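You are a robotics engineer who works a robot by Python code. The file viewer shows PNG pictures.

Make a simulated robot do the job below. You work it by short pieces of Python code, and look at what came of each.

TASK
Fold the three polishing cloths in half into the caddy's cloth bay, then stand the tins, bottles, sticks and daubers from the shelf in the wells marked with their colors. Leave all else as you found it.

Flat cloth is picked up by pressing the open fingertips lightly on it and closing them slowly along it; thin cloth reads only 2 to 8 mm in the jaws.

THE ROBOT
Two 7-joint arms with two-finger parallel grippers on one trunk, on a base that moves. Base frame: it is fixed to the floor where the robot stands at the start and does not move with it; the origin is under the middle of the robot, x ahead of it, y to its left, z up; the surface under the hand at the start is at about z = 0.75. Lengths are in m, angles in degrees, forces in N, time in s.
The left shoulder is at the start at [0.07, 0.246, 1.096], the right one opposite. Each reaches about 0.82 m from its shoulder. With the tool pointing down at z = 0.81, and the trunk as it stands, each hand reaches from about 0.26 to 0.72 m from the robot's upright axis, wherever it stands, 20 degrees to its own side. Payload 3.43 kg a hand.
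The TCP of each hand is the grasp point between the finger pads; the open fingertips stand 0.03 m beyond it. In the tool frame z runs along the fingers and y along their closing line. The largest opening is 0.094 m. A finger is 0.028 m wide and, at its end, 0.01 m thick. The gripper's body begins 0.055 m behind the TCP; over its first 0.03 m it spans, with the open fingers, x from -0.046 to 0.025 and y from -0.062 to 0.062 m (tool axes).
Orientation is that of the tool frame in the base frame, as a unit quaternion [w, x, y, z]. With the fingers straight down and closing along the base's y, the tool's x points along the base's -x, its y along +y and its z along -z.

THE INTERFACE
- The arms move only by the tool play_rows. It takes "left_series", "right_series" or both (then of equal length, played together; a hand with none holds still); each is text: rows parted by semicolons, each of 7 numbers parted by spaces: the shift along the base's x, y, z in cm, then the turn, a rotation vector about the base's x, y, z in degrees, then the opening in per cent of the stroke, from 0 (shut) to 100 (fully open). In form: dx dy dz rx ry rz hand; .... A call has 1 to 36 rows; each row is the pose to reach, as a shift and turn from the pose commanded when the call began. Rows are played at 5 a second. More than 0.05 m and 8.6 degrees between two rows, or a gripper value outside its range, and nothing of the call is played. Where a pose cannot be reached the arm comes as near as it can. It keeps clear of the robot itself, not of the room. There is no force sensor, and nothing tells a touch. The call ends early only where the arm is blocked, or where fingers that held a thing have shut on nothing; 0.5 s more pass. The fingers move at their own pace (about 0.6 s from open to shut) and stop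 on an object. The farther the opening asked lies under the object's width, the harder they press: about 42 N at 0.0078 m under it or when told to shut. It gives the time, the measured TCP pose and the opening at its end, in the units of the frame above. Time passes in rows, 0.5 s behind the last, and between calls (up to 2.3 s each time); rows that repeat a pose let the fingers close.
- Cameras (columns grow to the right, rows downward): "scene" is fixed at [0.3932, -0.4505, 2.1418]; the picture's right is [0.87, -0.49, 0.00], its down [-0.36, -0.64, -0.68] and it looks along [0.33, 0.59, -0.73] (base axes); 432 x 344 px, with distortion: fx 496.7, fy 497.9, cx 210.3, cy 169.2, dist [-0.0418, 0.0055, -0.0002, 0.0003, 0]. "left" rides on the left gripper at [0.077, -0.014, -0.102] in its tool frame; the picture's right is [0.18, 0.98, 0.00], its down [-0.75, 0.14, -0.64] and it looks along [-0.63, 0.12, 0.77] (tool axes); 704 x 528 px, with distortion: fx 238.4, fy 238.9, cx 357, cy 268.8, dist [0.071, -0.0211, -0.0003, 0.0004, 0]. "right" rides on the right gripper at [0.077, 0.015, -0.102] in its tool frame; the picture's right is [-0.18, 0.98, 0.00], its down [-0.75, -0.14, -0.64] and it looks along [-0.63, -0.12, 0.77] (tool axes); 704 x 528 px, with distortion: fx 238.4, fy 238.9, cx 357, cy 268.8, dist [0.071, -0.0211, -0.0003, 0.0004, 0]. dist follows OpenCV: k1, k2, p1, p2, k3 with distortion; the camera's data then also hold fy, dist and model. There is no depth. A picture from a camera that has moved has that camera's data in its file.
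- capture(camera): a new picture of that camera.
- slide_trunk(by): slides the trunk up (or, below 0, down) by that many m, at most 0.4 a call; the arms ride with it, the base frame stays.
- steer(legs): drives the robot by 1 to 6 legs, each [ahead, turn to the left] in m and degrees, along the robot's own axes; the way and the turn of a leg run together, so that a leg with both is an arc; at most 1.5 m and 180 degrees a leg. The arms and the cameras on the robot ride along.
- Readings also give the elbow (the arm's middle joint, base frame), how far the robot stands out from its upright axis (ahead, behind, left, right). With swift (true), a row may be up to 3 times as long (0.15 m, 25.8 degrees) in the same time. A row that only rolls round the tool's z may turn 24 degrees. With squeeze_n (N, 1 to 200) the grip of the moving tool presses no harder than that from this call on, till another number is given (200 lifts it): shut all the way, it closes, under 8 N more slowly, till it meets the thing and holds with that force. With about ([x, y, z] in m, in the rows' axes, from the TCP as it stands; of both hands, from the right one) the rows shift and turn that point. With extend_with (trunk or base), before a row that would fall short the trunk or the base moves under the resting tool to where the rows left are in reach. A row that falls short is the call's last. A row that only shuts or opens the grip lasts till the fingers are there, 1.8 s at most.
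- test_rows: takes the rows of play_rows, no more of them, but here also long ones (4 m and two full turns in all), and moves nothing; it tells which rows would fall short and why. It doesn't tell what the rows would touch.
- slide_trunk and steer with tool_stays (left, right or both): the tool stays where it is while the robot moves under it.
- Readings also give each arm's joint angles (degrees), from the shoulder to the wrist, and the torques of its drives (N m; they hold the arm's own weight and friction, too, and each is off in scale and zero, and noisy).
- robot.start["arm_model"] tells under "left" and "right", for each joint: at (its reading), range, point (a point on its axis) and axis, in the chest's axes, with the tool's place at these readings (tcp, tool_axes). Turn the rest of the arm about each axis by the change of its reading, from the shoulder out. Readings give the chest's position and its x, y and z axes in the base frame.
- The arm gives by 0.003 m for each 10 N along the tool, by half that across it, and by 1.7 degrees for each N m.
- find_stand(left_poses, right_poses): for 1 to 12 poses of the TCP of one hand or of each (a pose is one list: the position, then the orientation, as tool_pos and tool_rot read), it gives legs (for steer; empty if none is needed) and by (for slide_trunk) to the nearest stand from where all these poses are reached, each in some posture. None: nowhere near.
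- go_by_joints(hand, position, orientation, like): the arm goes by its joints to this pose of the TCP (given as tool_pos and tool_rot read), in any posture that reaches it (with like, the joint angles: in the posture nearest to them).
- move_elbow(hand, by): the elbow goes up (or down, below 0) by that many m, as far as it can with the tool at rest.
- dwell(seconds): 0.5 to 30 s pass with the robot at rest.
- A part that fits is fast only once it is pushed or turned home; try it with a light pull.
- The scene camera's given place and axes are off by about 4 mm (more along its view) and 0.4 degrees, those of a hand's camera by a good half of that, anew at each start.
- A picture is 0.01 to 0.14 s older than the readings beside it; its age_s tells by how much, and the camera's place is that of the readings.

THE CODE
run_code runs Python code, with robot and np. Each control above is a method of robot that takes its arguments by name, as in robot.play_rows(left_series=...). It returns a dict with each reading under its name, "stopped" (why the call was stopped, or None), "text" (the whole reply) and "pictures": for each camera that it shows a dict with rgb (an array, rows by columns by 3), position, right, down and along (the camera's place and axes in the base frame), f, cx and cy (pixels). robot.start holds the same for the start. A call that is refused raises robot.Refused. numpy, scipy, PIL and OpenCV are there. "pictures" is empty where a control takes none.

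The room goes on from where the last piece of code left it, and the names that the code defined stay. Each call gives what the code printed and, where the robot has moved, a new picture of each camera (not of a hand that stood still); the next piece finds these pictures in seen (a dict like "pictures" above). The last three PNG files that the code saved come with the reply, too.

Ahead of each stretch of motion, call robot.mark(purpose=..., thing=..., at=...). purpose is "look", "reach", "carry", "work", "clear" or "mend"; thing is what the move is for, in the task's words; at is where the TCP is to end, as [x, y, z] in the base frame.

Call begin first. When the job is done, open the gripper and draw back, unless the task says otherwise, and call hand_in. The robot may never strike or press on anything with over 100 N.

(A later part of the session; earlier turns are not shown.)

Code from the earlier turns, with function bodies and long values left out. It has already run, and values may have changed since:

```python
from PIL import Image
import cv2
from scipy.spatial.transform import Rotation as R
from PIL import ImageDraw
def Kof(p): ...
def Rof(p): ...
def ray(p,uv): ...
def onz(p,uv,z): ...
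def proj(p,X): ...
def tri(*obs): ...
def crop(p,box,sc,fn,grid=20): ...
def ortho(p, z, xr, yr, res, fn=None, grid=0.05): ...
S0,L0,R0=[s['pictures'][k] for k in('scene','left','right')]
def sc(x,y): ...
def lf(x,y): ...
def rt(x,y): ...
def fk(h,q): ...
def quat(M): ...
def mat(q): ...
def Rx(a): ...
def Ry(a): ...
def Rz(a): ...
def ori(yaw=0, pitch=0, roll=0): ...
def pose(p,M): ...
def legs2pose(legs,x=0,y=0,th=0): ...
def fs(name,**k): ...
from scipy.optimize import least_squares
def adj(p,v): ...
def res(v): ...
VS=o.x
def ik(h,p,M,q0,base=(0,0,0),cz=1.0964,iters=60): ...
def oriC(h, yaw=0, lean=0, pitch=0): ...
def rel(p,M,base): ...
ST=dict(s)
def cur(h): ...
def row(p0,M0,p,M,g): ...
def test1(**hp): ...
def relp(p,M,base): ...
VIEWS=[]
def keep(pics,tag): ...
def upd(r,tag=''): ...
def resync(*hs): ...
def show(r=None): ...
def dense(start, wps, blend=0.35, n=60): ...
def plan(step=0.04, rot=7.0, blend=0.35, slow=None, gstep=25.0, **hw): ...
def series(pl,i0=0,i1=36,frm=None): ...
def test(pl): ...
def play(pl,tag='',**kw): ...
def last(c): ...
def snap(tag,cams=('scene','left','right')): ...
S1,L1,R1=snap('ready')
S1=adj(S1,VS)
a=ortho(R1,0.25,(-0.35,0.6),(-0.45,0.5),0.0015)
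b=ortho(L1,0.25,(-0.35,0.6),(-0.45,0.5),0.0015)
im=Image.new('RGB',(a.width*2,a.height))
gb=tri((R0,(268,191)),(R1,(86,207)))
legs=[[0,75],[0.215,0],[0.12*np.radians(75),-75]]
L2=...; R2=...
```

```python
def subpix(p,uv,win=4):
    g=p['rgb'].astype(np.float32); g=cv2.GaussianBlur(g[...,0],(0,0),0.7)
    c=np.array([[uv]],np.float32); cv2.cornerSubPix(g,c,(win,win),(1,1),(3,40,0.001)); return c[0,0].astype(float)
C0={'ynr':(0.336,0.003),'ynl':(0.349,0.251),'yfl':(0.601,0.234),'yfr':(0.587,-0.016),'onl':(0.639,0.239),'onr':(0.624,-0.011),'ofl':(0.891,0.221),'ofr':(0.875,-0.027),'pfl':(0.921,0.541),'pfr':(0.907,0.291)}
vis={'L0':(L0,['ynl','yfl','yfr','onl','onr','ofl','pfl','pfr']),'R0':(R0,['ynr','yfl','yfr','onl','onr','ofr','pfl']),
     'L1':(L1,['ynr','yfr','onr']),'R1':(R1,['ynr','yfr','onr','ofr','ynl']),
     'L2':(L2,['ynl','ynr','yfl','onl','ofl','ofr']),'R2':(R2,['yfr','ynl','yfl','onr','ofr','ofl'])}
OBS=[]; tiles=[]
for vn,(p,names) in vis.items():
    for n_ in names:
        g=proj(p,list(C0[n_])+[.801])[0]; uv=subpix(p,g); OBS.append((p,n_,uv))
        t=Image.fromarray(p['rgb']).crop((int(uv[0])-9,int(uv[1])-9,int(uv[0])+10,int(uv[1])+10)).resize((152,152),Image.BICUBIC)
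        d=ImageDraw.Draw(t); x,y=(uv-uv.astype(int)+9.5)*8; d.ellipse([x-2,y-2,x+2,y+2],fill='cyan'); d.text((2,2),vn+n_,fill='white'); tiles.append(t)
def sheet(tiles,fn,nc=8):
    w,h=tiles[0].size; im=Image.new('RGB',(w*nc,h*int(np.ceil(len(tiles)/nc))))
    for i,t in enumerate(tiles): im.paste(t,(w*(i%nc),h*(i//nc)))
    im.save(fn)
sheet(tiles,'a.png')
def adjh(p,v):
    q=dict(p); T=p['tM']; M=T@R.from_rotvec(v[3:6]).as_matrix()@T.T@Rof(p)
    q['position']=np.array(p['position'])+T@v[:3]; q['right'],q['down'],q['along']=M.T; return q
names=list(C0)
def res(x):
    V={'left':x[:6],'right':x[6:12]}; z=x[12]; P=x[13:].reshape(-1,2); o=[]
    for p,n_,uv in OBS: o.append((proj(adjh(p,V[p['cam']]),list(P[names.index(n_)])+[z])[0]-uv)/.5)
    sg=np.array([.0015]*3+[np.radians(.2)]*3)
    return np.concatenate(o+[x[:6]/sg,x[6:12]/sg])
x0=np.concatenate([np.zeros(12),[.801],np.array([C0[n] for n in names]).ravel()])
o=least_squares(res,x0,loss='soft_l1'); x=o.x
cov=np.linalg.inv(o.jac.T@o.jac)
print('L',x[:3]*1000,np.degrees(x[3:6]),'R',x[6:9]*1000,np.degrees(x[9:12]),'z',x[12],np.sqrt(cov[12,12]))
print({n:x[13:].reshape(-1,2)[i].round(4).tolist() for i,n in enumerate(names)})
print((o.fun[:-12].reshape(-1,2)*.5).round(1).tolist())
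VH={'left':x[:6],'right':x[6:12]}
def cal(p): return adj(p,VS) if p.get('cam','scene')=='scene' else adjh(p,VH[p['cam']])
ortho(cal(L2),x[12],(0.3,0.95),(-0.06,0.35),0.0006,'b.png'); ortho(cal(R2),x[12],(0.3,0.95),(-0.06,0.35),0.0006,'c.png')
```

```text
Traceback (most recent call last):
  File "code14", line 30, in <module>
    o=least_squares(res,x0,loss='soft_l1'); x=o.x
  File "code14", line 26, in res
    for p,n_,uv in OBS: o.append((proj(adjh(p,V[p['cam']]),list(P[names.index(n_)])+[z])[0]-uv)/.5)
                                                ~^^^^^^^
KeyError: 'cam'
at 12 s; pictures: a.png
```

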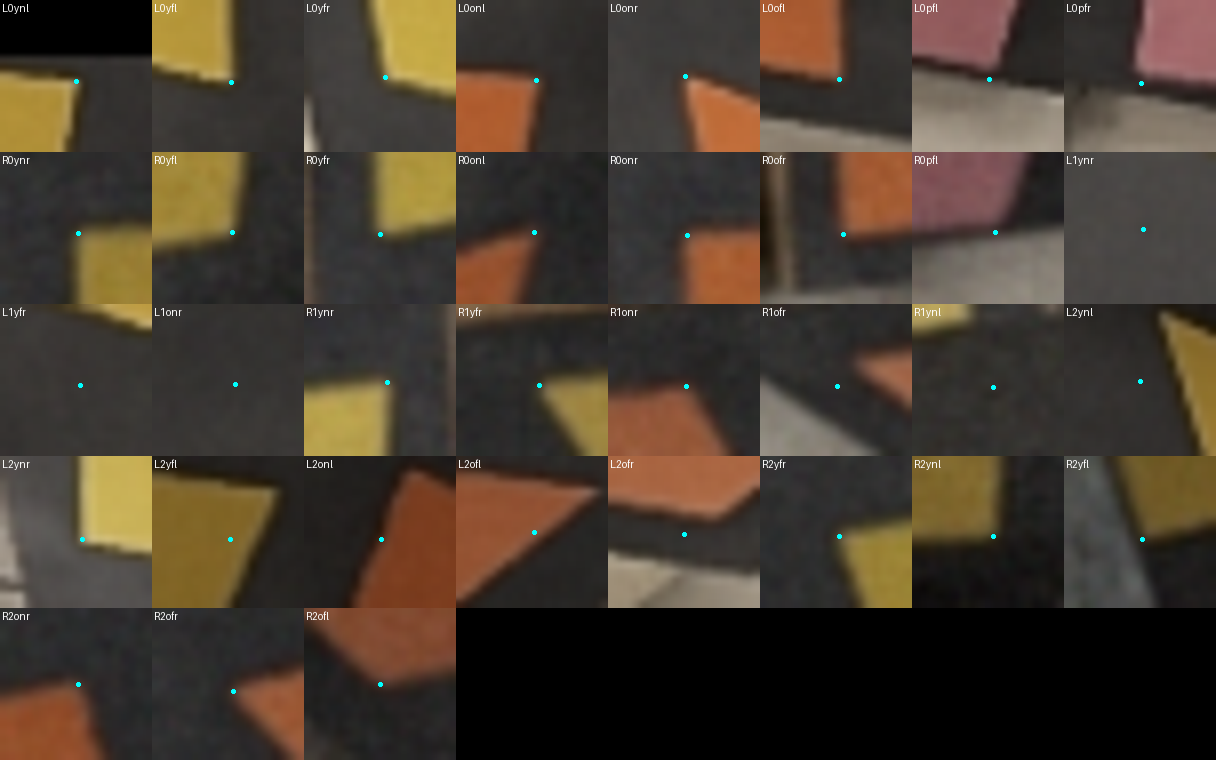

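```python
S0,L0,R0=[[v for v in VIEWS if v['cam']==c and v['tag']=='start'][0] for c in('scene','left','right')]
man={'L1':(L1,{'ynr':(381,13),'yfr':(593,89),'onr':(631,92)}),'R1':(R1,{'ynr':(378,245),'yfr':(258,256),'onr':(243,261),'ofr':(127,273),'ynl':(380,300)}),
'L2':(L2,{'ynl':(219,37),'ynr':(252,215),'yfl':(440,111),'onl':(471,112),'ofl':(639,162),'ofr':(505,264)}),
'R2':(R2,{'yfr':(267,42),'ynl':(463,212),'onr':(236,58),'ofr':(25,92),'ofl':(178,246)})}
man['L0']=(L0,{n:proj(L0,list(C0[n])+[.801])[0] for n in['ynl','yfl','yfr','onl','onr','ofl']})
man['R0']=(R0,{n:proj(R0,list(C0[n])+[.801])[0] for n in['ynr','yfl','yfr','onl','onr','ofr']})
OBS=[];tiles=[]
def tile(p,uv,txt):
    t=Image.fromarray(p['rgb']).crop((int(uv[0])-9,int(uv[1])-9,int(uv[0])+10,int(uv[1])+10)).resize((152,152),Image.BICUBIC)
    d=ImageDraw.Draw(t); x,y=(uv-uv.astype(int)+9.5)*8; d.ellipse([x-2,y-2,x+2,y+2],fill='cyan'); d.text((2,2),txt,fill='white'); return t
for vn,(p,dd) in man.items():
    for n_,g in dd.items():
        uv=subpix(p,g); OBS.append((p,n_,uv)); tiles.append(tile(p,uv,vn+n_)); print(vn,n_,uv.round(1),onz(p,uv,.801))
sheet(tiles,'a.png')
names=[n for n in C0 if n[0]!='p']
x0=np.concatenate([np.zeros(12),[.801],np.array([C0[n] for n in names]).ravel()])
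o=least_squares(res,x0,loss='soft_l1'); x=o.x
cov=np.linalg.inv(o.jac.T@o.jac)
print('L',x[:3]*1000,np.degrees(x[3:6]),'R',x[6:9]*1000,np.degrees(x[9:12]),'z',x[12],np.sqrt(cov[12,12]))
print({n:x[13:].reshape(-1,2)[i].round(4).tolist() for i,n in enumerate(names)})
print((o.fun[:-12].reshape(-1,2)*.5).round(1).tolist())
for p in(L0,L1,L2,R0,R1,R2):
    print(p['cam'],p['tM'].T@(p['position']-p['tp']),p['tM'].T@p['along'],p['tM'].T@p['right'])
```

```text
L1 ynr [379.5  11.7] [0.3398 0.0089 0.801 ]
L1 yfr [594.5  90.8] [ 0.5903 -0.0087  0.801 ]
L1 onr [629.3  92.2] [ 0.6278 -0.003   0.801 ]
R1 ynr [377.9 244.3] [ 0.3346 -0.0038  0.801 ]
R1 yfr [258.  256.7] [ 0.5812 -0.0223  0.801 ]
R1 onr [242.3 260.9] [ 0.618  -0.0174  0.801 ]
R1 ofr [126.4 272.8] [ 0.8623 -0.0343  0.801 ]
R1 ynl [380.7 300.3] [0.3523 0.2043 0.801 ]
L2 ynl [218.9  35.6] [0.3539 0.2587 0.801 ]
L2 ynr [250.8 215. ] [0.3382 0.009  0.801 ]
L2 yfl [440.3 109.9] [0.6052 0.2413 0.801 ]
L2 onl [471.9 111. ] [0.6429 0.2468 0.801 ]
L2 ofl [638.1 160.8] [0.8928 0.2293 0.801 ]
L2 ofr [503.2 264.3] [ 0.8786 -0.0184  0.801 ]
R2 yfr [265.5  41.5] [ 0.5861 -0.0156  0.801 ]
R2 ynl [462.7 211.5] [0.3509 0.2478 0.801 ]
R2 onr [235.3  57.1] [ 0.6227 -0.0102  0.801 ]
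R2 ofr [23.6 91.9] [ 0.8703 -0.0269  0.801 ]
R2 ofl [177.1 246.1] [0.8829 0.217  0.801 ]
L0 ynl [327.1   2.7] [0.3489 0.2522 0.801 ]
L0 yfl [309.4 160.8] [0.6003 0.2345 0.801 ]
L0 yfr [192.7 129.2] [ 0.5863 -0.0156  0.801 ]
L0 onl [310.6 177.6] [0.6387 0.2392 0.801 ]
L0 onr [200.2 149. ] [ 0.6245 -0.0096  0.801 ]
L0 ofl [300.5 256.4] [0.8906 0.2214 0.801 ]
R0 ynr [390.4  13.6] [0.3363 0.0049 0.801 ]
R0 yfl [497.6 147.6] [0.6009 0.2347 0.801 ]
R0 yfr [392.1 163.8] [ 0.5868 -0.0134  0.801 ]
R0 onl [496.3 163.6] [0.6382 0.2387 0.801 ]
R0 onr [395.4 178. ] [ 0.6232 -0.0078  0.801 ]
R0 ofr [396.  254.8] [ 0.8728 -0.0263  0.801 ]
L [-4.9909 -1.4711  6.1749] [-0.1141  0.0368  0.0262] R [ 1.6824 -2.1704 -0.7324] [ 0.0827 -0.2955 -0.0196] z 0.7956643811009367 0.00167903702284496
{'ynr': [0.338, 0.0025], 'ynl': [0.3532, 0.2523], 'yfl': [0.6047, 0.2348], 'yfr': [0.5903, -0.0151], 'onl': [0.6427, 0.24], 'onr': [0.6279, -0.0094], 'ofl': [0.8938, 0.2225], 'ofr': [0.8796, -0.0265]}
[[-1.2, -0.2], [-0.1, -0.1], [-0.2, -0.0], [-0.3, -0.3], [-0.3, 0.0], [-0.1, 0.2], [-0.7, 0.2], [2.2, 6.2], [0.1, 0.0], [0.3, 0.1], [-0.1, 0.1], [-0.0, 0.3], [0.0, 0.1], [-0.0, 0.2], [-0.0, -0.0], [-1.4, -0.4], [-0.2, 0.2], [0.1, -0.1], [0.0, -0.2], [0.2, -0.3], [0.2, 0.1], [-0.0, 0.0], [0.4, 0.0], [-0.2, -0.2], [0.5, -0.0], [0.1, 0.4], [-0.0, -0.0], [0.3, -0.2], [0.4, -0.0], [0.3, 0.1], [0.6, -0.4]]
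left [ 0.0763 -0.0135 -0.1007] [-0.6305  0.1153  0.7676] [0.1819 0.9833 0.0018]
left [ 0.0779 -0.0138 -0.1009] [-0.6325  0.1157  0.7659] [0.182  0.9833 0.0018]
left [ 0.0778 -0.014  -0.1009] [-0.632   0.1164  0.7663] [0.1816 0.9835 0.0004]
right [ 0.0773  0.0143 -0.1009] [-0.6311 -0.1206  0.7663] [-0.1864  0.9825  0.0011]
right [ 0.0773  0.0147 -0.101 ] [-0.6307 -0.1193  0.7668] [-0.1861  0.9826 -0.0001]
right [ 0.0773  0.0146 -0.1009] [-0.6312 -0.118   0.7666] [-0.1845  0.9828 -0.0005]
at 12 s; pictures: a.png
```

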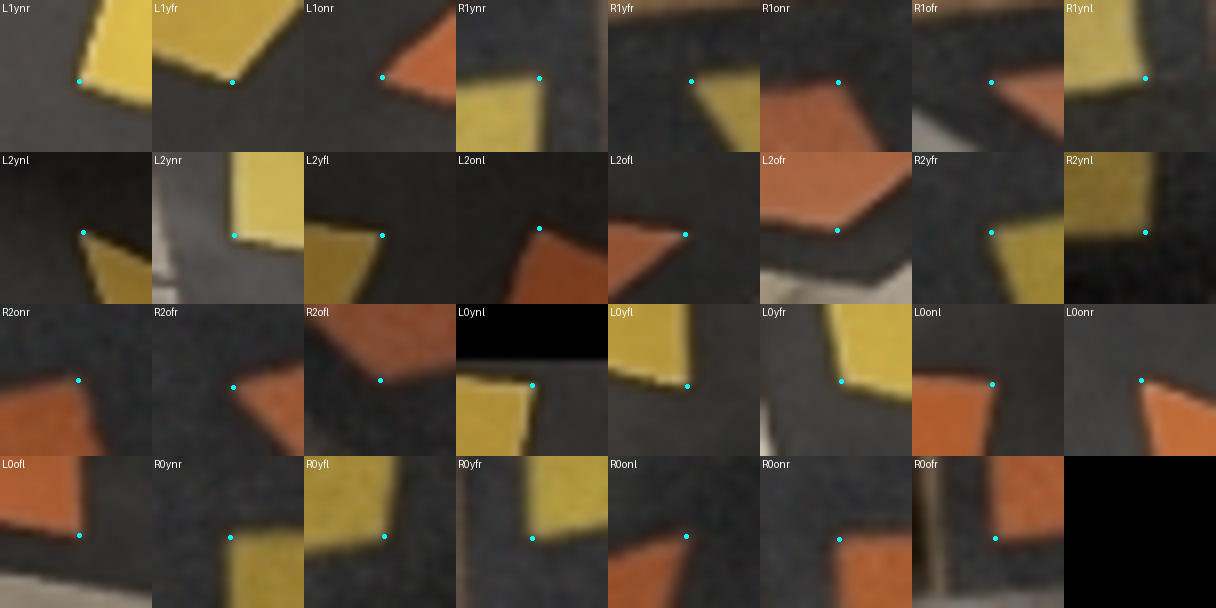

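```python
crop(L1,(180,170,560,380),4,'a.png',10)
crop(R0,(180,170,560,380),4,'b.png',10)
for h,p in(('left',L1),('right',R0),('left',L0),('right',R1)):
    w=p['gw']/2
    P=np.array([[xx,yy*w,0.03] for yy in(-1,1) for xx in(-.008,0,.008)])
    print(h,p['gw'],proj(p,p['tp']+P@p['tM'].T).round(1).tolist())
```

```text
left 0.046 [[318.9, 236.4], [319.9, 225.5], [321.0, 213.9], [388.3, 247.3], [391.6, 237.1], [395.1, 226.3]]
right 0.094 [[291.4, 252.2], [287.0, 242.4], [282.1, 231.9], [434.2, 229.4], [434.5, 218.0], [434.8, 205.7]]
left 0.094 [[279.8, 228.7], [279.4, 217.2], [279.0, 204.8], [423.3, 251.3], [427.8, 241.4], [432.7, 230.8]]
right 0.0469 [[324.5, 247.1], [321.1, 237.0], [317.4, 226.1], [395.2, 235.8], [394.1, 224.9], [393.0, 213.2]]
at 12 s; pictures: a.png, b.png
```

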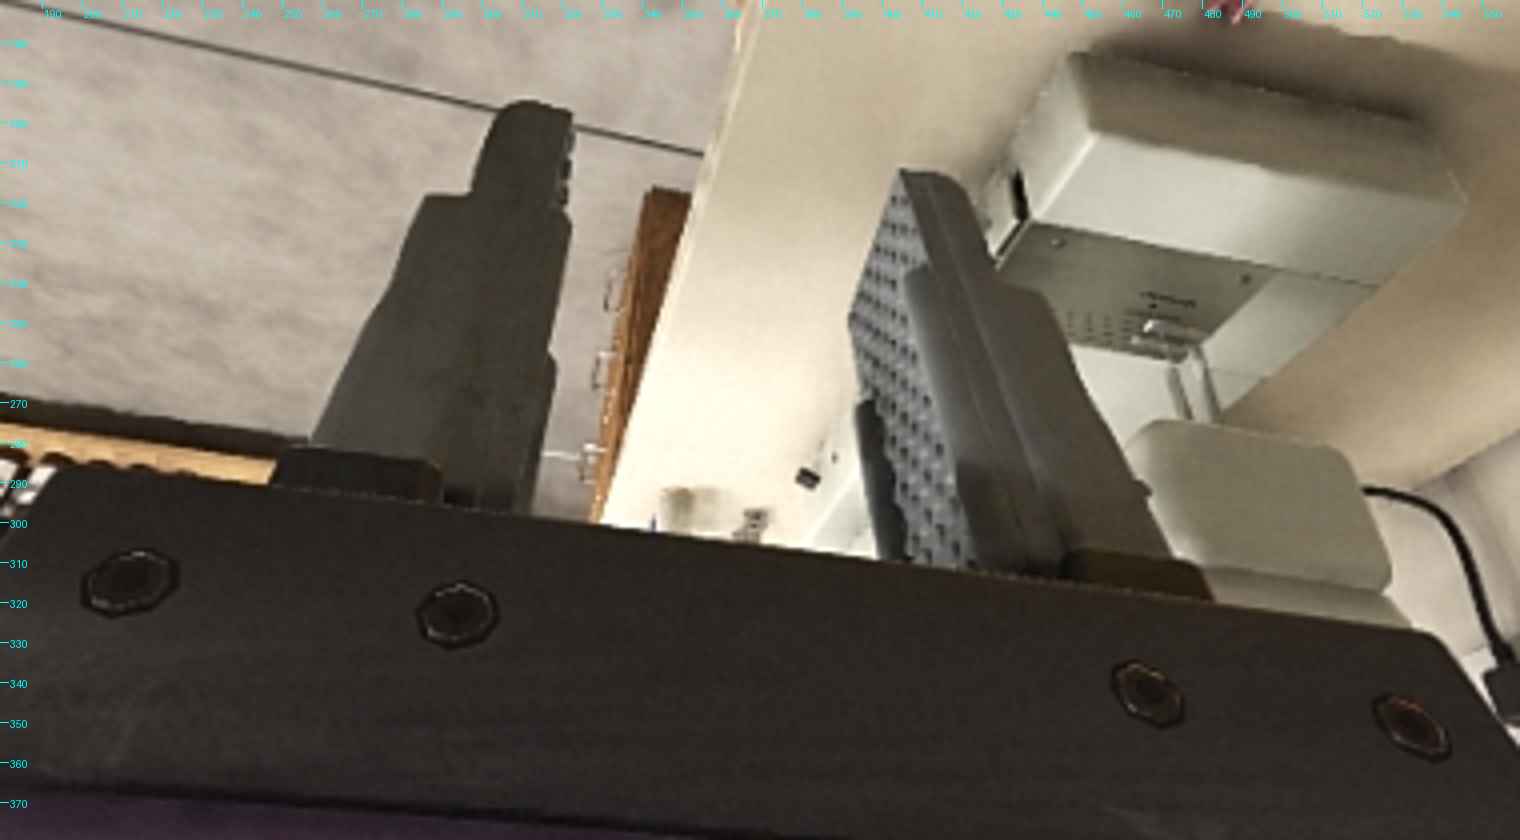

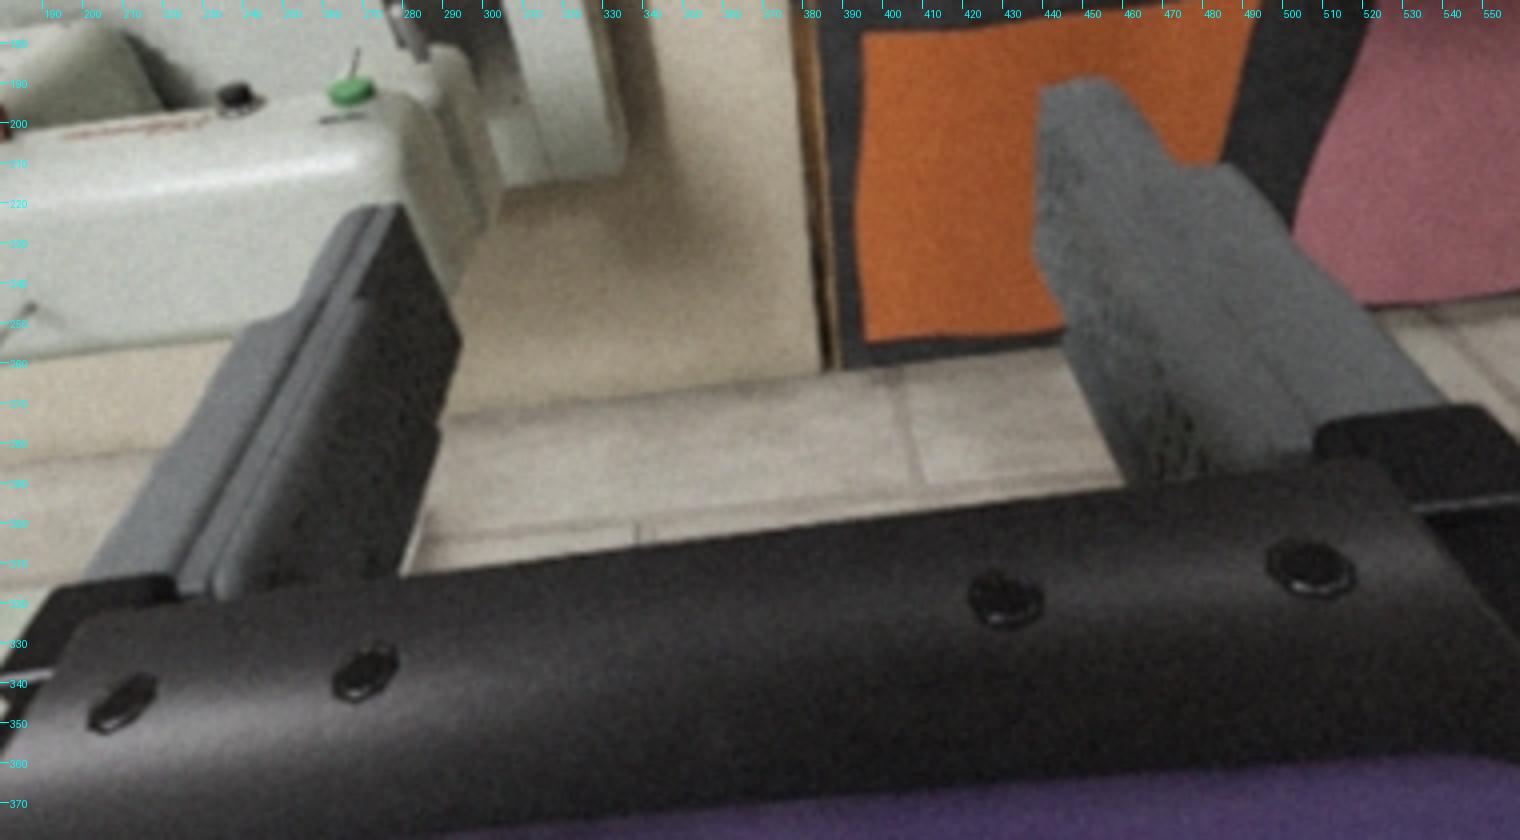

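```python
def toolcam(h):
    ps=[v for v in VIEWS if v['cam']==h]; q=dict(ps[0])
    q['position']=np.mean([p['tM'].T@(p['position']-p['tp']) for p in ps],0)
    for k in('right','down','along'): q[k]=np.mean([p['tM'].T@p[k] for p in ps],0)
    q['tM']=np.eye(3); q['tp']=np.zeros(3); return q
TC={h:toolcam(h) for h in('left','right')}
TIPS=[('left',.046,1,1,(404.5,211.5)),('left',.046,1,-1,(391.5,249)),('left',.046,-1,1,(322,197)),
('left',.094,-1,1,(279,189.7)),('left',.094,1,1,(443.3,219)),('left',.094,1,-1,(426.7,254.7)),
('right',.094,-1,1,(279,220.3)),('right',.094,-1,-1,(294.7,254.5)),('right',.094,1,1,(439.3,191.3)),('right',.094,1,-1,(437.5,232)),
('right',.0469,-1,1,(317.3,215)),('right',.0469,-1,-1,(327.3,246.3)),('right',.0469,1,1,(398,199))]
SCR={'left':[(211.7,315),(293.7,323),(466.3,342.7),(532.3,351.3)],'right':[(210,345.3),(270.7,337.5),(430.7,319),(507,311.7)]}
OBS=[o_ for o_ in OBS if not(o_[0] is R1 and o_[1]=='ynl')]
def grip_res(V,g):
    o=[]; cams={h:adjh(TC[h],V[h]) for h in V}
    for h,w,sy,sx,uv in TIPS: o.append((proj(cams[h],[sx*g[0],sy*(w/2+g[5]),.03+g[6]])[0]-uv)/1.0)
    for h in SCR: o.append((proj(cams[h],[[g[1],yy,g[2]] for yy in(-g[4],-g[3],g[3],g[4])])-SCR[h]).ravel()/1.0)
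    o.append(g[5:7]/.0005); return np.concatenate(o)
def res2(x):
    V={'left':x[:6],'right':x[6:12]}; z=x[12]; g=x[13:20]; P=x[20:].reshape(-1,2); o=[]
    for p,n_,uv in OBS: o.append((proj(adjh(p,V[p['cam']]),list(P[names.index(n_)])+[z])[0]-uv)/.6)
    sg=np.array([.003]*3+[np.radians(.3)]*3)
    return np.concatenate(o+[grip_res(V,g),x[:6]/sg,x[6:12]/sg])
x0=np.concatenate([np.zeros(12),[.798],[.012,.015,-.05,.024,.044,0,0],np.array([C0[n] for n in names]).ravel()])
o=least_squares(res2,x0,loss='soft_l1',x_scale=1e-3); x=o.x; cov=np.linalg.inv(o.jac.T@o.jac)
print('L',x[:3]*1000,np.degrees(x[3:6]),'R',x[6:9]*1000,np.degrees(x[9:12]),'z',x[12],np.sqrt(cov[12,12]),'g',x[13:20])
CC={n:x[20:].reshape(-1,2)[i] for i,n in enumerate(names)}; print(CC)
print(o.fun.round(1).tolist())
VH={'left':x[:6].copy(),'right':x[6:12].copy()}; GG=x[13:20].copy(); ZT=x[12]
def cal(p): return adj(p,VS) if p.get('cam','scene')=='scene' else adjh(p,VH[p['cam']])
ortho(cal(L2),ZT,(0.3,0.95),(-0.06,0.40),0.0006,'b.png'); ortho(cal(R2),ZT,(0.3,0.95),(-0.06,0.40),0.0006,'c.png')
```

```text
L [-5.9205 -1.8107  2.1216] [-0.1453  0.1458 -0.117 ] R [-1.64   -2.0503 -1.5777] [ 0.1457 -0.0684 -0.0389] z 0.7982825549299255 0.000956322164983894 g [ 0.0133  0.0234 -0.0634  0.0218  0.0396  0.0009  0.0001]
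{'ynr': array([0.3385, 0.003 ]), 'ynl': array([0.3526, 0.2524]), 'yfl': array([0.605 , 0.2351]), 'yfr': array([ 0.5906, -0.0137]), 'onl': array([0.6431, 0.2406]), 'onr': array([ 0.628, -0.008]), 'ofl': array([0.8943, 0.2242]), 'ofr': array([ 0.8792, -0.0248])}
[-0.7, 0.3, -0.7, -0.7, -1.3, -0.6, -0.7, 0.2, -1.1, 1.1, -0.7, 1.4, -1.5, 1.4, 0.4, -0.0, 0.8, -0.4, -0.2, 0.5, -0.2, 0.7, -0.6, -0.4, -1.0, -0.3, -0.6, -0.5, -0.5, -0.6, -0.8, -0.0, 0.1, -0.1, -1.0, 0.7, 0.8, -0.9, 0.3, 0.3, 1.1, -0.3, 0.8, 0.1, 0.6, -0.8, 1.1, 0.1, 1.3, -0.2, 1.5, 0.1, 1.9, -0.4, 2.4, 0.3, 1.9, 0.1, 2.3, -0.2, 0.2, 0.5, 0.5, -0.2, 1.0, 0.6, -0.3, -0.3, 0.5, -0.5, 0.2, -0.5, 1.0, -0.2, 0.6, -0.2, 0.2, 0.6, 0.3, 0.1, -0.4, -1.1, 1.2, 3.0, -0.6, 0.7, -0.6, -0.2, -0.3, 0.1, 0.1, 0.4, 0.2, 0.2, 0.3, -0.3, 0.2, -0.2, -0.2, 0.1, -0.6, -0.3, 1.7, 0.2, -2.0, -0.6, 0.7, -0.5, 0.5, -0.4, -0.5, -0.7, -0.5, 0.5, -0.2, -0.1]
at 12 s; pictures: b.png, c.png
```

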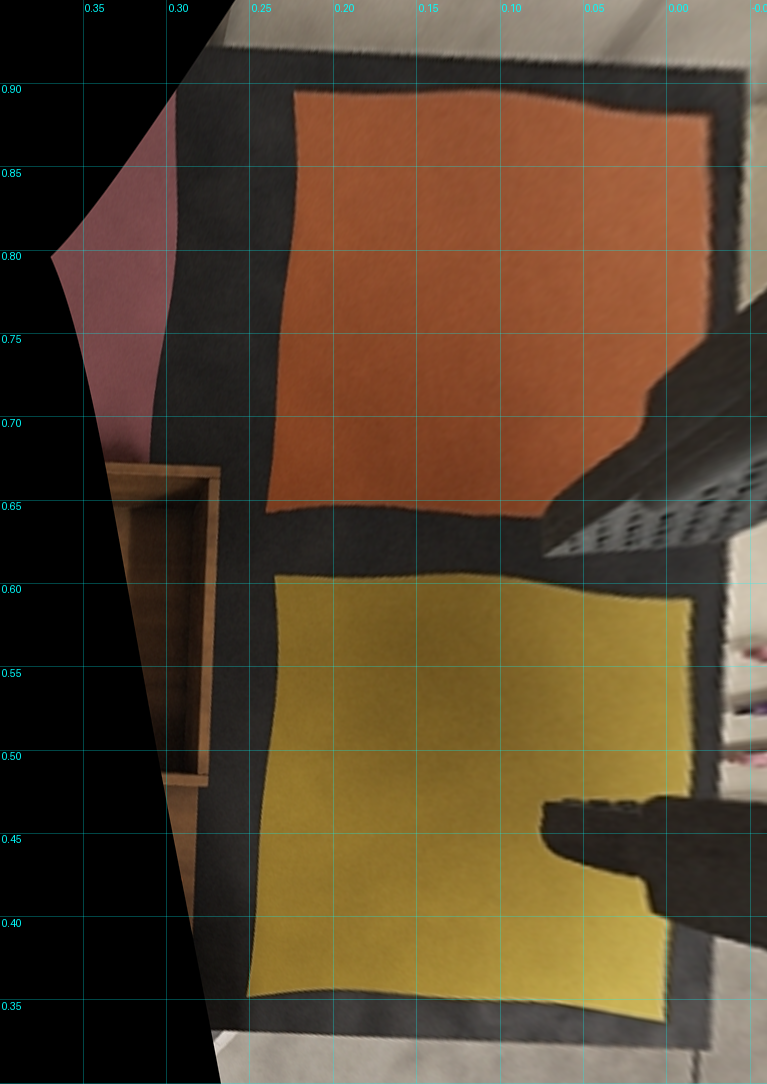

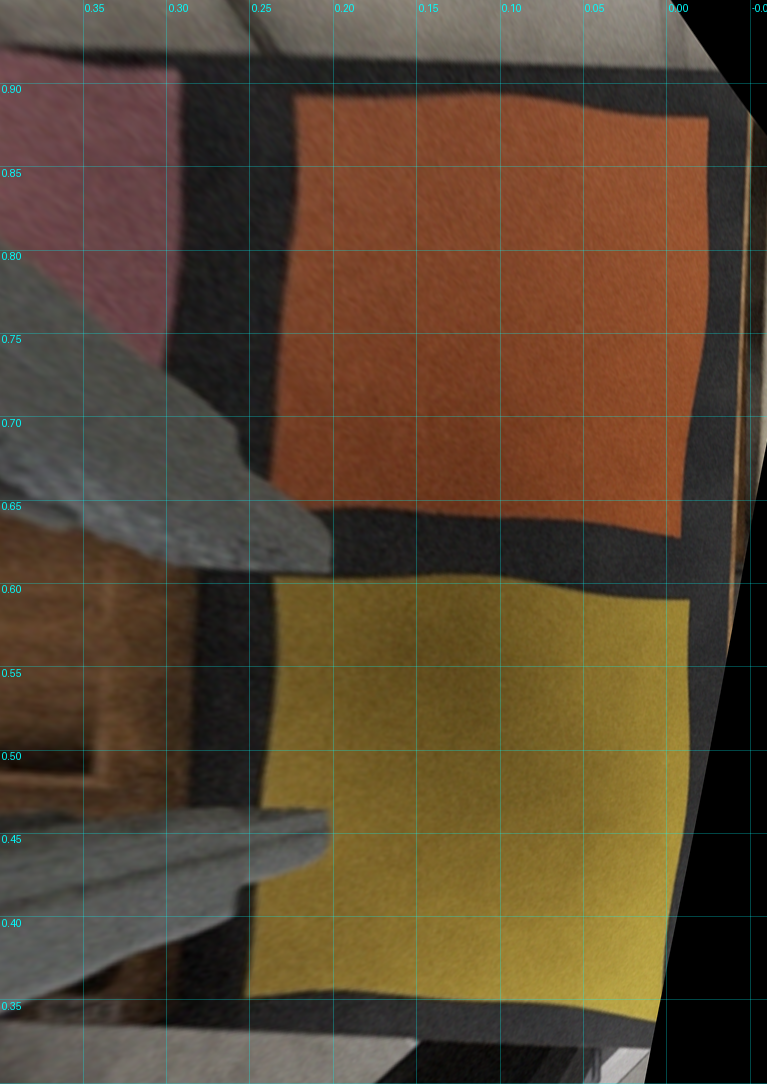

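```python
def tip2tcp(tip,M,w=0):
    # tip = middle of the fingertips' end; returns TCP
    return np.array(tip,float)-M[:,2]*0.03
def pair(cx,cy,z,yaw,ll,lr,pitch,g,half=.08):
    u=Rz(yaw)@np.array([0,1.,0]); c=np.array([cx,cy,z]); o={}
    for h,sg,le in(('left',1,ll),('right',-1,lr)):
        M=oriC(h,yaw,le,pitch); o[h]=(tip2tcp(c+sg*half*u,M),M,g)
    return o
def pplan(ws,**k): return plan(left=[w['left'] for w in ws],right=[w['right'] for w in ws],**k)
for ll,lr in((0,0),(5,5),(8,8)):
    pl=pplan([pair(.4745,.115,.86,-3.7,ll,lr,0,45),pair(.4745,.115,.80,-3.7,ll,lr,0,45),pair(.4745,.115,.97,-3.7,ll,lr,0,45),pair(.62,.435,.97,-2.2,ll,lr,0,45),pair(.62,.435,.92,-2.2,ll,lr,0,45),pair(.525,.435,.825,-2.2,ll+10,lr,15,45)])
    print(ll,lr,test(pl))
for h in('left','right'):
    w=pair(.4745,.115,.80,-3.7,3,3,0,45)[h]
    print(h,ik(h,w[0],w[1],ST[h+'_joint angles'],(.172,.299,.1))[:2])
```

```text
0 0 (24, 'left hand would fall short: row 23, 24 (row 23: joint 4 at its end (1 is at the shoulder); short by 0.004 m and 0.0 degrees; the last pose is in reach with the trunk moved by 0.05 m; with extend_with the robot looks for a place from which the rows are in reach)\nright hand would fall short: row 4, 5, 6, 7, 8, 9, 10 (row 4: joint 4 at its end (1 is at the shoulder); short by 0.018 m and 1.0 degrees; the last pose is in reach with the trunk moved by -0.5 m; with extend_with the robot looks for a place from which the rows are in reach)')
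5 5 (24, 'left hand would fall short: row 24 (row 24: joint 4 at its end (1 is at the shoulder); short by 0.012 m and 2.0 degrees; the last pose is in reach with the trunk moved by 0.05 m; with extend_with the robot looks for a place from which the rows are in reach)\nright hand would fall short: row 4, 5, 6, 7, 8, 9, 10 (row 4: joint 4 at its end (1 is at the shoulder); short by 0.017 m and 1.0 degrees; the last pose is in reach with the trunk moved by -0.5 m; with extend_with the robot looks for a place from which the rows are in reach)')
8 8 (24, 'left hand would fall short: row 24 (row 24: joint 4 at its end (1 is at the shoulder); short by 0.007 m and 1.0 degrees; the last pose is in reach with the trunk moved by 0.05 m; with extend_with the robot looks for a place from which the rows are in reach)\nright hand would fall short: row 4, 5, 6, 7, 8, 9, 10 (row 4: joint 4 at its end (1 is at the shoulder); short by 0.016 m and 0.0 degrees; the last pose is in reach with the trunk moved by 0.15 m; with extend_with the robot looks for a place from which the rows are in reach)')
left (array([121.0753, -10.227 ,  58.2163, 106.6307, 101.7129,  53.9912, 170.    ]), np.float64(0.00017634243390293646))
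right (array([120.721 ,  85.9779,  40.4937, 142.    , -74.1657, -89.4564,  -3.9818]), np.float64(0.018741557513176046))
at 12 s; pictures: scene
```

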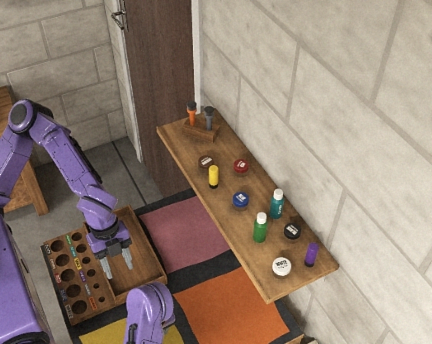

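```python
robot.mark(purpose='reach',thing='yellow polishing cloth',at=[0.48,0.195,0.85])
r=upd(robot.slide_trunk(by=0.10,tool_stays='both')); show(); resync()
for ll,lr in((3,3),(6,3)):
    pl=pplan([pair(.4745,.115,.86,-3.7,ll,lr,0,45),pair(.4745,.115,.80,-3.7,ll,lr,0,45),pair(.48,.115,.87,-3.7,ll,lr,0,45),pair(.53,.16,.96,-3.7,ll+5,lr+5,0,45),pair(.62,.435,.97,-2.2,ll+5,lr+10,0,45),pair(.62,.435,.92,-2.2,ll+5,lr+10,0,45),pair(.525,.435,.825,-2.2,ll+10,lr+10,15,45)])
    print(ll,lr,test(pl))
```

```text
t 14.0 stopped None base [0.1685, 0.2988, -0.1] chest [0.1723, 0.2982, 1.195]
left [0.5121 0.2569 1.06  ] err mm [ 0.4 -0.6 -0.6] deg [0. 0. 0.] w 0.046 q [123.0, 22.1, 71.3, 120.6, 97.2, 65.9, 161.2] tq [10.77, 1.21, 6.49, -2.65, -0.08, -0.21, -0.09]
right [0.5117 0.0477 1.0599] err mm [ 0.2 -0.6 -0.9] deg [0.1 0.1 0.2] w 0.0469 q [135.1, 85.0, 55.3, 139.0, -41.2, -103.8, -4.3] tq [7.07, -4.67, 7.59, -0.87, 0.0, 0.12, -0.12]
3 3 (23, 'right hand would fall short: row 4 (row 4: joint 4 at its end (1 is at the shoulder); short by 0.019 m and 1.0 degrees; the last pose is in reach with the trunk moved by -0.5 m; with extend_with the robot looks for a place from which the rows are in reach)')
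6 3 (23, 'right hand would fall short: row 4 (row 4: joint 4 at its end (1 is at the shoulder); short by 0.019 m and 1.0 degrees; the last pose is in reach with the trunk moved by -0.5 m; with extend_with the robot looks for a place from which the rows are in reach)')
at 14 s; pictures: scene
```

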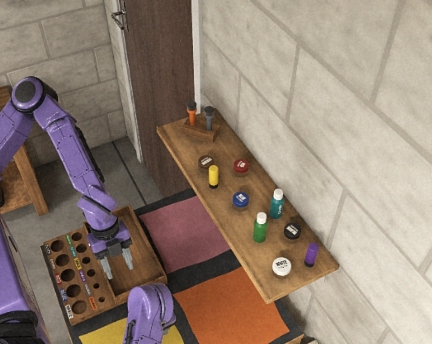

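```python
pl=pplan([pair(.508,.122,.90,-3,6,6,0,47),pair(.4745,.115,.84,-3.7,3,3,0,45),pair(.4745,.115,.811,-3.7,3,3,0,45)],slow=[1,.9,.5])
tr=test(pl); print(tr)
if 'every' in tr[1]:
    robot.mark(purpose='reach',thing='yellow polishing cloth',at=[float(v) for v in pl['left'][-1][0]])
    play(pl); S3,L3,R3=snap('y_pre')
```

```text
(9, 'every row is in reach')
t 16.3 stopped None base [0.1685, 0.2988, -0.1] chest [0.1722, 0.2983, 1.1959]
left [0.4795 0.1968 0.8415] err mm [-0.3  0.4  0.5] deg [-0.1 -0.1 -0.1] w 0.0429 q [90.6, -3.3, 62.6, 101.0, 64.8, 70.6, 172.5] tq [11.2, 0.14, 7.48, 1.08, -0.04, -0.09, 0.05]
right [0.4691 0.034  0.8418] err mm [-0.1  0.4  0.8] deg [ 0.   0.  -0.1] w 0.0439 q [108.8, 78.0, 33.7, 138.1, -96.8, -70.5, -2.5] tq [6.65, -2.39, 6.2, 2.58, -0.1, 0.03, 0.0]
at 16 s; pictures: scene, right, left
```

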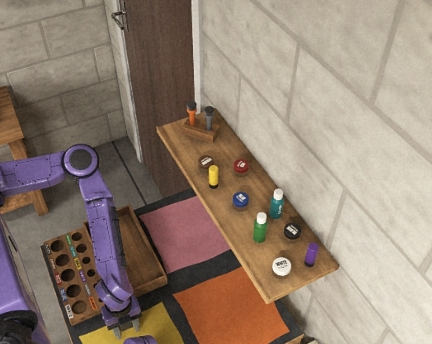

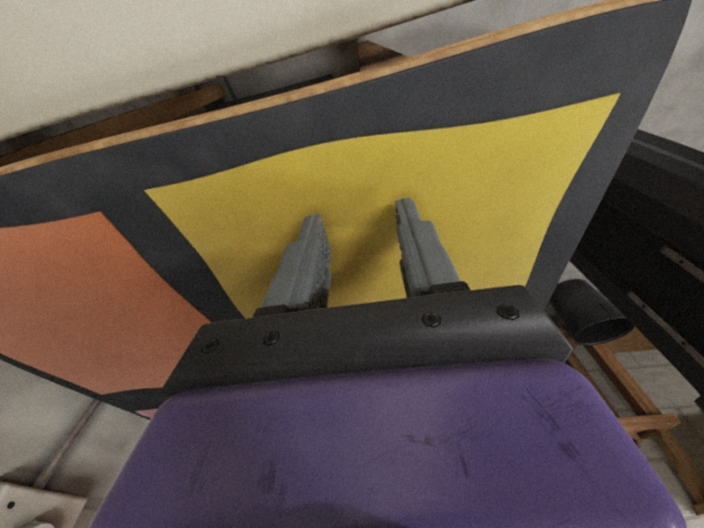

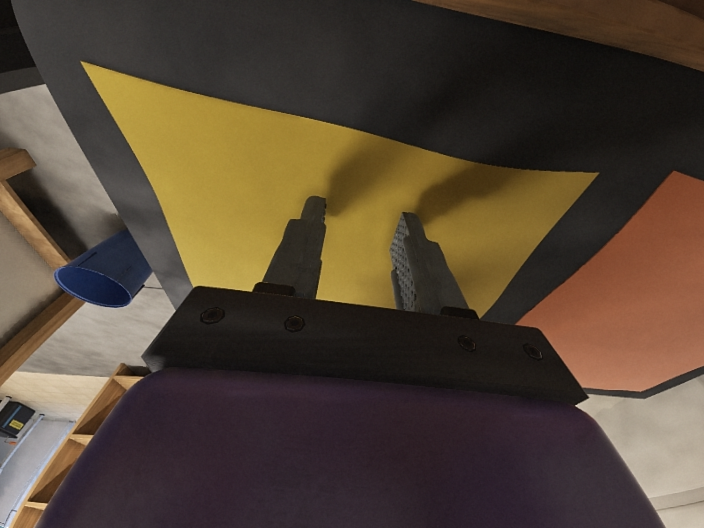

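```python
new=[(L3,{'ynl':(81,62),'yfl':(599,173),'onl':(675,171)}),(R3,{'ynr':(620,93),'yfr':(145,189),'onr':(101,212)})]
tiles=[]
for p,dd in new:
    for n_,g in dd.items():
        uv=subpix(p,g); OBS.append((p,n_,uv)); tiles.append(tile(p,uv,n_))
sheet(tiles,'a.png')
def uniq(L):
    o=[]
    for p in L:
        if not any(p is q for q in o): o.append(p)
    return o
PV=uniq([o_[0] for o_ in OBS])
def vadj(p,e):
    # error of the tool pose of one view: shift and turn about the wrist
    q=dict(p); r=R.from_rotvec(e[3:]).as_matrix(); c=p['tp']; q['position']=c+e[:3]+r@(p['position']-c)
    q['right'],q['down'],q['along']=(r@Rof(p)).T; return q
def res3(x):
    V={'left':x[:6],'right':x[6:12]}; z=x[12]; g=x[13:20]; P=x[20:36].reshape(-1,2); E=x[36:].reshape(-1,6); o=[]
    cams=[vadj(adjh(p,V[p['cam']]),e) for p,e in zip(PV,E)]
    for p,n_,uv in OBS: o.append((proj(cams[[p is q for q in PV].index(True)],list(P[names.index(n_)])+[z])[0]-uv)/.5)
    sg=np.array([.003]*3+[np.radians(.3)]*3)
    return np.concatenate(o+[grip_res(V,g),x[:6]/sg,x[6:12]/sg,(E/np.array([.0006]*3+[np.radians(.12)]*3)).ravel()])
x0=np.concatenate([x[:36],np.zeros(6*len(PV))])
o=least_squares(res3,x0,loss='soft_l1',x_scale=1e-3); x=o.x; cov=np.linalg.inv(o.jac.T@o.jac)
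print('L',x[:3]*1000,np.degrees(x[3:6]),'R',x[6:9]*1000,np.degrees(x[9:12]),'z',x[12],np.sqrt(cov[12,12]),'g',x[13:20])
CC={n:x[20:36].reshape(-1,2)[i] for i,n in enumerate(names)}; print(CC)
for p,e in zip(PV,x[36:].reshape(-1,6)): print(p['cam'],p['tag'],(e[:3]*1000).round(1),np.degrees(e[3:]).round(2))
print(o.fun[:2*len(OBS)].round(1).tolist())
VH={'left':x[:6].copy(),'right':x[6:12].copy()}; GG=x[13:20].copy(); ZT=x[12]
for i in range(3): r=robot.capture(camera='scene'); print(r['t'],r['left_joint torques'],r['right_joint torques'],r['left_tool_pos'],r['right_tool_pos'])
```

```text
L [-5.4784 -1.7742  1.649 ] [-0.1487  0.1092 -0.0556] R [-1.2856 -2.0795 -1.7525] [ 0.1797 -0.2095 -0.0915] z 0.7999957796616715 0.0008725618299527148 g [ 0.0133  0.0238 -0.0638  0.0218  0.0396  0.0009  0.    ]
{'ynr': array([0.3384, 0.004 ]), 'ynl': array([0.353 , 0.2529]), 'yfl': array([0.6044, 0.2359]), 'yfr': array([ 0.5902, -0.0131]), 'onl': array([0.6424, 0.2412]), 'onr': array([ 0.6276, -0.0077]), 'ofl': array([0.8931, 0.2239]), 'ofr': array([ 0.8787, -0.0244])}
left ready [-0.2  0.1  0. ] [0.02 0.03 0.01]
right ready [0.1 0.1 0.4] [ 0.08 -0.13 -0.03]
left stand [ 0.  -0.3 -0.2] [-0.02  0.02 -0.02]
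right stand [ 0.  -0.1  0.1] [ 0.   -0.04 -0.04]
left start [-0.1  0.2  0. ] [0.09 0.03 0.02]
right start [-0.2  0.3  0.1] [0.31 0.07 0.06]
left y_pre [-0.3 -0.1 -0.3] [-0.01  0.03 -0.03]
right y_pre [ 1.1 -0.2  0. ] [-0.01 -0.1   0.02]
[-0.4, -0.1, 0.5, -0.2, -0.4, 0.2, 0.1, 0.1, -0.2, 0.4, 0.2, 0.5, -0.4, -0.0, 0.0, 0.1, 0.7, -0.2, -0.1, -0.2, 0.0, 0.2, -0.3, -0.1, -0.3, 0.0, 0.3, -0.2, -0.2, 0.0, -0.1, -0.0, 0.0, 0.0, -0.3, 0.3, -0.0, -0.2, 0.2, 0.5, 0.2, 0.1, 0.6, 0.2, -0.5, -0.6, 0.5, 0.1, -0.2, -0.4, -0.4, 0.2, 0.3, -0.4, 0.5, 0.3, 0.2, 0.2, 0.8, -0.2, -0.0, -0.1, -0.1, -0.0, -0.1, 0.0, -0.2, -0.1, -0.1, -0.6, -0.1, 0.8]
Traceback (most recent call last):
  File "code21", line 31, in <module>
    for i in range(3): r=robot.capture(camera='scene'); print(r['t'],r['left_joint torques'],r['right_joint torques'],r['left_tool_pos'],r['right_tool_pos'])
                                                              ~^^^^^
KeyError: 't'
at 16 s; pictures: a.png
```

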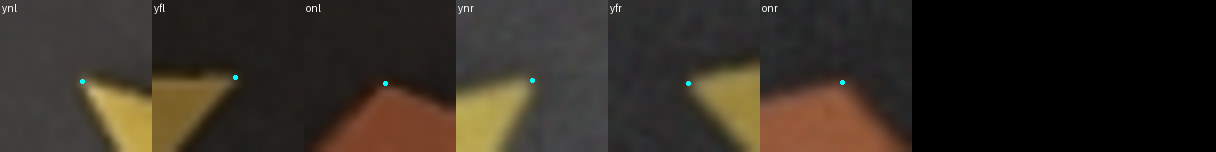

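```python
def direct(rows_,**kw):
    # rows_: list of dict hand->(p,M,g)
    return play({h:[w[h] for w in rows_] for h in rows_[0]},**kw)
robot.mark(purpose='reach',thing='yellow polishing cloth',at=[0.48,0.197,0.828])
r=direct([pair(.4745,.115,z,-3.7,3,3,0,45) for z in(.805,.801,.798)])
```

```text
t 17.6 stopped None base [0.1685, 0.2988, -0.1] chest [0.171, 0.2989, 1.1961]
left [0.4787 0.1966 0.8317] err mm [-1.1  0.2  3.7] deg [ 0.2 -0.  -0.1] w 0.0405 q [89.4, -3.9, 61.8, 99.7, 64.3, 70.0, 172.5] tq [10.39, -1.27, 5.55, 0.58, 0.01, -0.09, -0.02]
right [0.4684 0.034  0.8312] err mm [-0.8  0.4  3.2] deg [-0.3  0.2 -0.1] w 0.0403 q [107.1, 75.8, 33.3, 136.6, -98.6, -68.0, -1.9] tq [5.22, -2.42, 4.68, 1.76, -0.26, 0.34, -0.03]
at 18 s; pictures: scene, right, left
```

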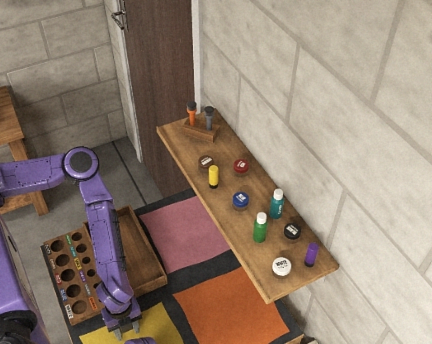

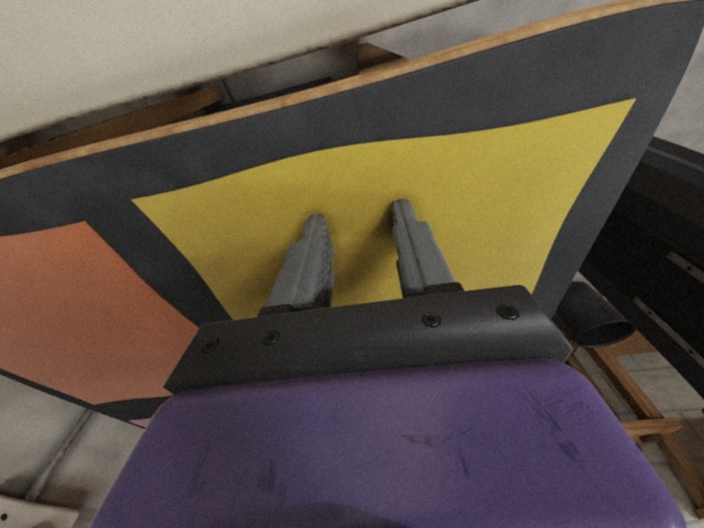

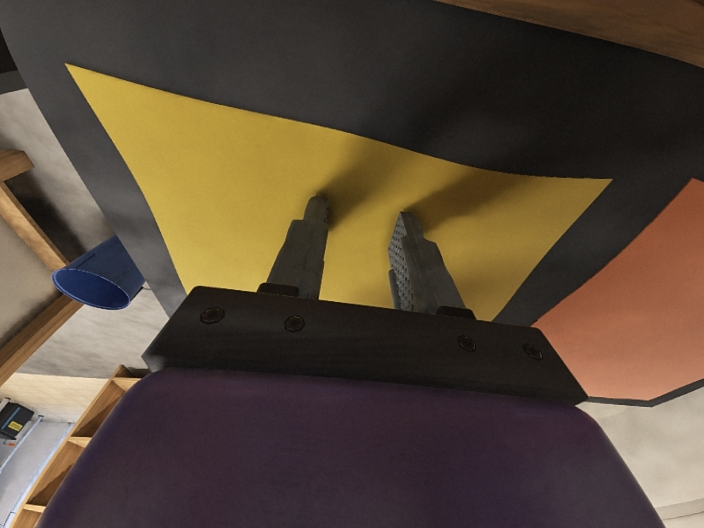

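```python
robot.mark(purpose='work',thing='yellow polishing cloth',at=[0.48,0.197,0.83])
r=direct([pair(.4745,.115,.7993,-3.7,3,3,0,g) for g in(38,32,26,20,14,7,0,0)])
S4,L4,R4=snap('y_pinch')
```

```text
t 19.5 stopped None base [0.1685, 0.2988, -0.1] chest [0.1717, 0.2985, 1.1959]
left [0.4789 0.1961 0.8317] err mm [-0.9 -0.3  2.4] deg [ 0.2 -0.1 -0.3] w 0.0017 q [89.4, -4.0, 61.8, 99.7, 64.1, 70.0, 172.6] tq [10.59, 0.39, 5.23, 1.18, 0.11, 0.21, -0.11]
right [0.4686 0.0346 0.8314] err mm [-0.6  1.   2.1] deg [ 0.1  0.1 -0.1] w 0.0017 q [107.2, 76.1, 33.3, 136.7, -98.6, -67.8, -2.3] tq [6.69, -2.66, 5.62, 1.36, -0.33, -0.24, -0.03]
at 20 s; pictures: scene, right, left
```

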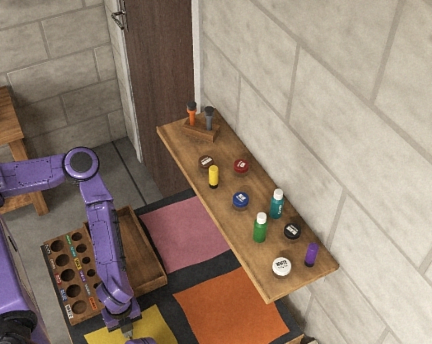

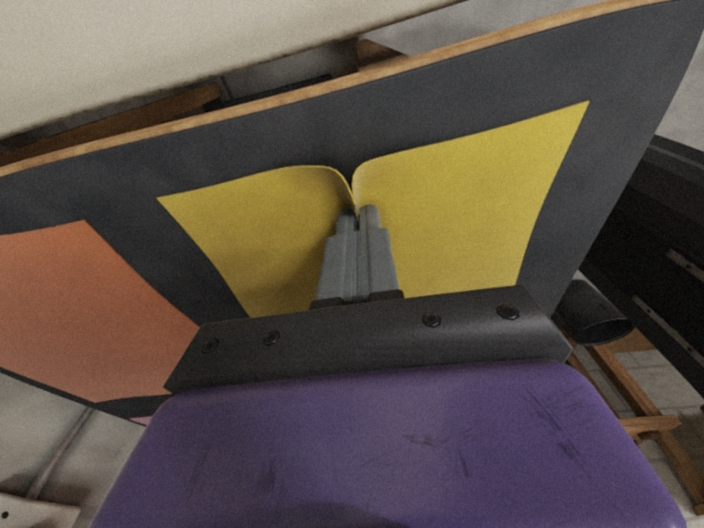

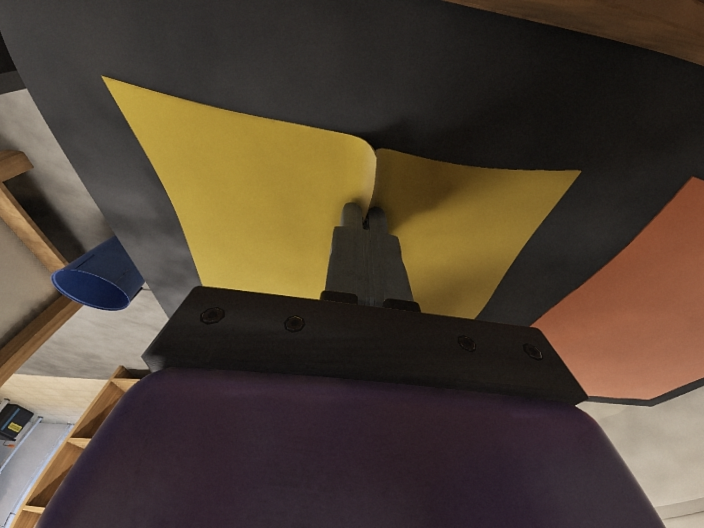

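```python
pl=pplan([pair(.478,.115,.865,-3.7,4,4,0,0),pair(.52,.125,.94,-3.3,6,7,0,0),pair(.56,.19,.975,-3,8,10,0,0)],step=.025)
tr=test(pl); print(tr)
if 'every' in tr[1]:
    robot.mark(purpose='carry',thing='yellow polishing cloth',at=[float(v) for v in pl['left'][-1][0]])
    play(pl); S5,L5,R5=snap('y_lift')
```

```text
(11, 'every row is in reach')
t 22.4 stopped None base [0.1685, 0.2988, -0.1] chest [0.1722, 0.2981, 1.1963]
left [0.5643 0.2741 1.005 ] err mm [-0.1  0.   0.3] deg [-0.1  0.1 -0.3] w 0.0017 q [105.7, 21.8, 75.1, 110.8, 78.8, 81.3, 149.0] tq [13.37, 1.1, 7.91, -1.02, -0.03, 0.16, -0.09]
right [0.555  0.1055 1.0053] err mm [-0.5  0.6  0.8] deg [ 0.1 -0.1 -0.1] w 0.0017 q [124.8, 64.8, 52.8, 131.8, -55.2, -80.2, -4.2] tq [9.71, -3.31, 7.57, -1.71, -0.12, -0.12, -0.11]
at 23 s; pictures: scene, right, left
```

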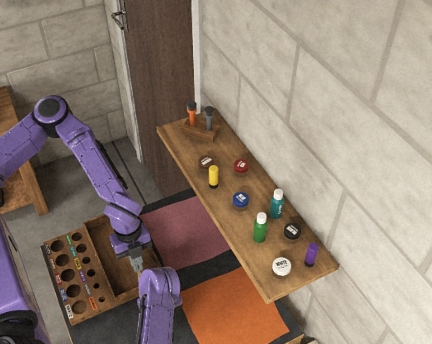

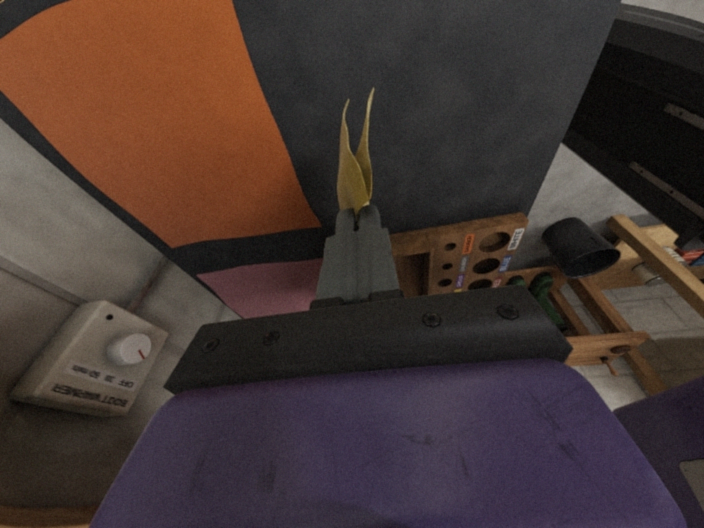

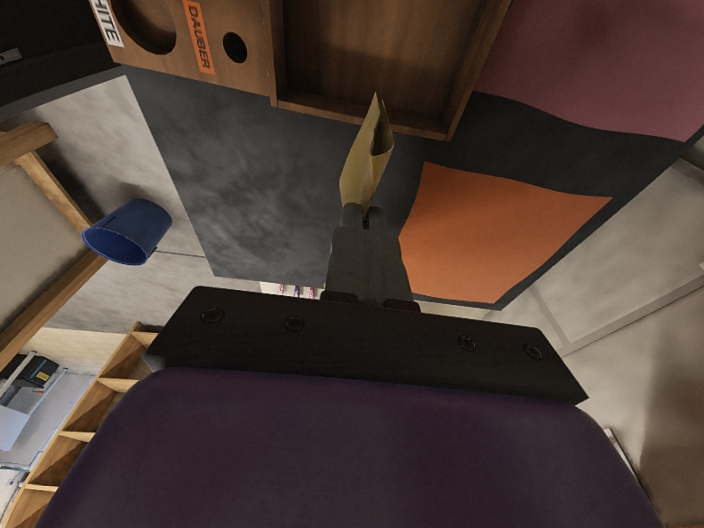

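```python
crop(L5,(250,0,530,160),5,'a.png',10)
crop(L2,(330,0,570,100),5,'b.png',10)
ortho(cal(L0),0.845,(0.32,0.70),(0.25,0.62),0.0004,'c.png',grid=.02)
```

```text
at 23 s; pictures: a.png, b.png, c.png
```

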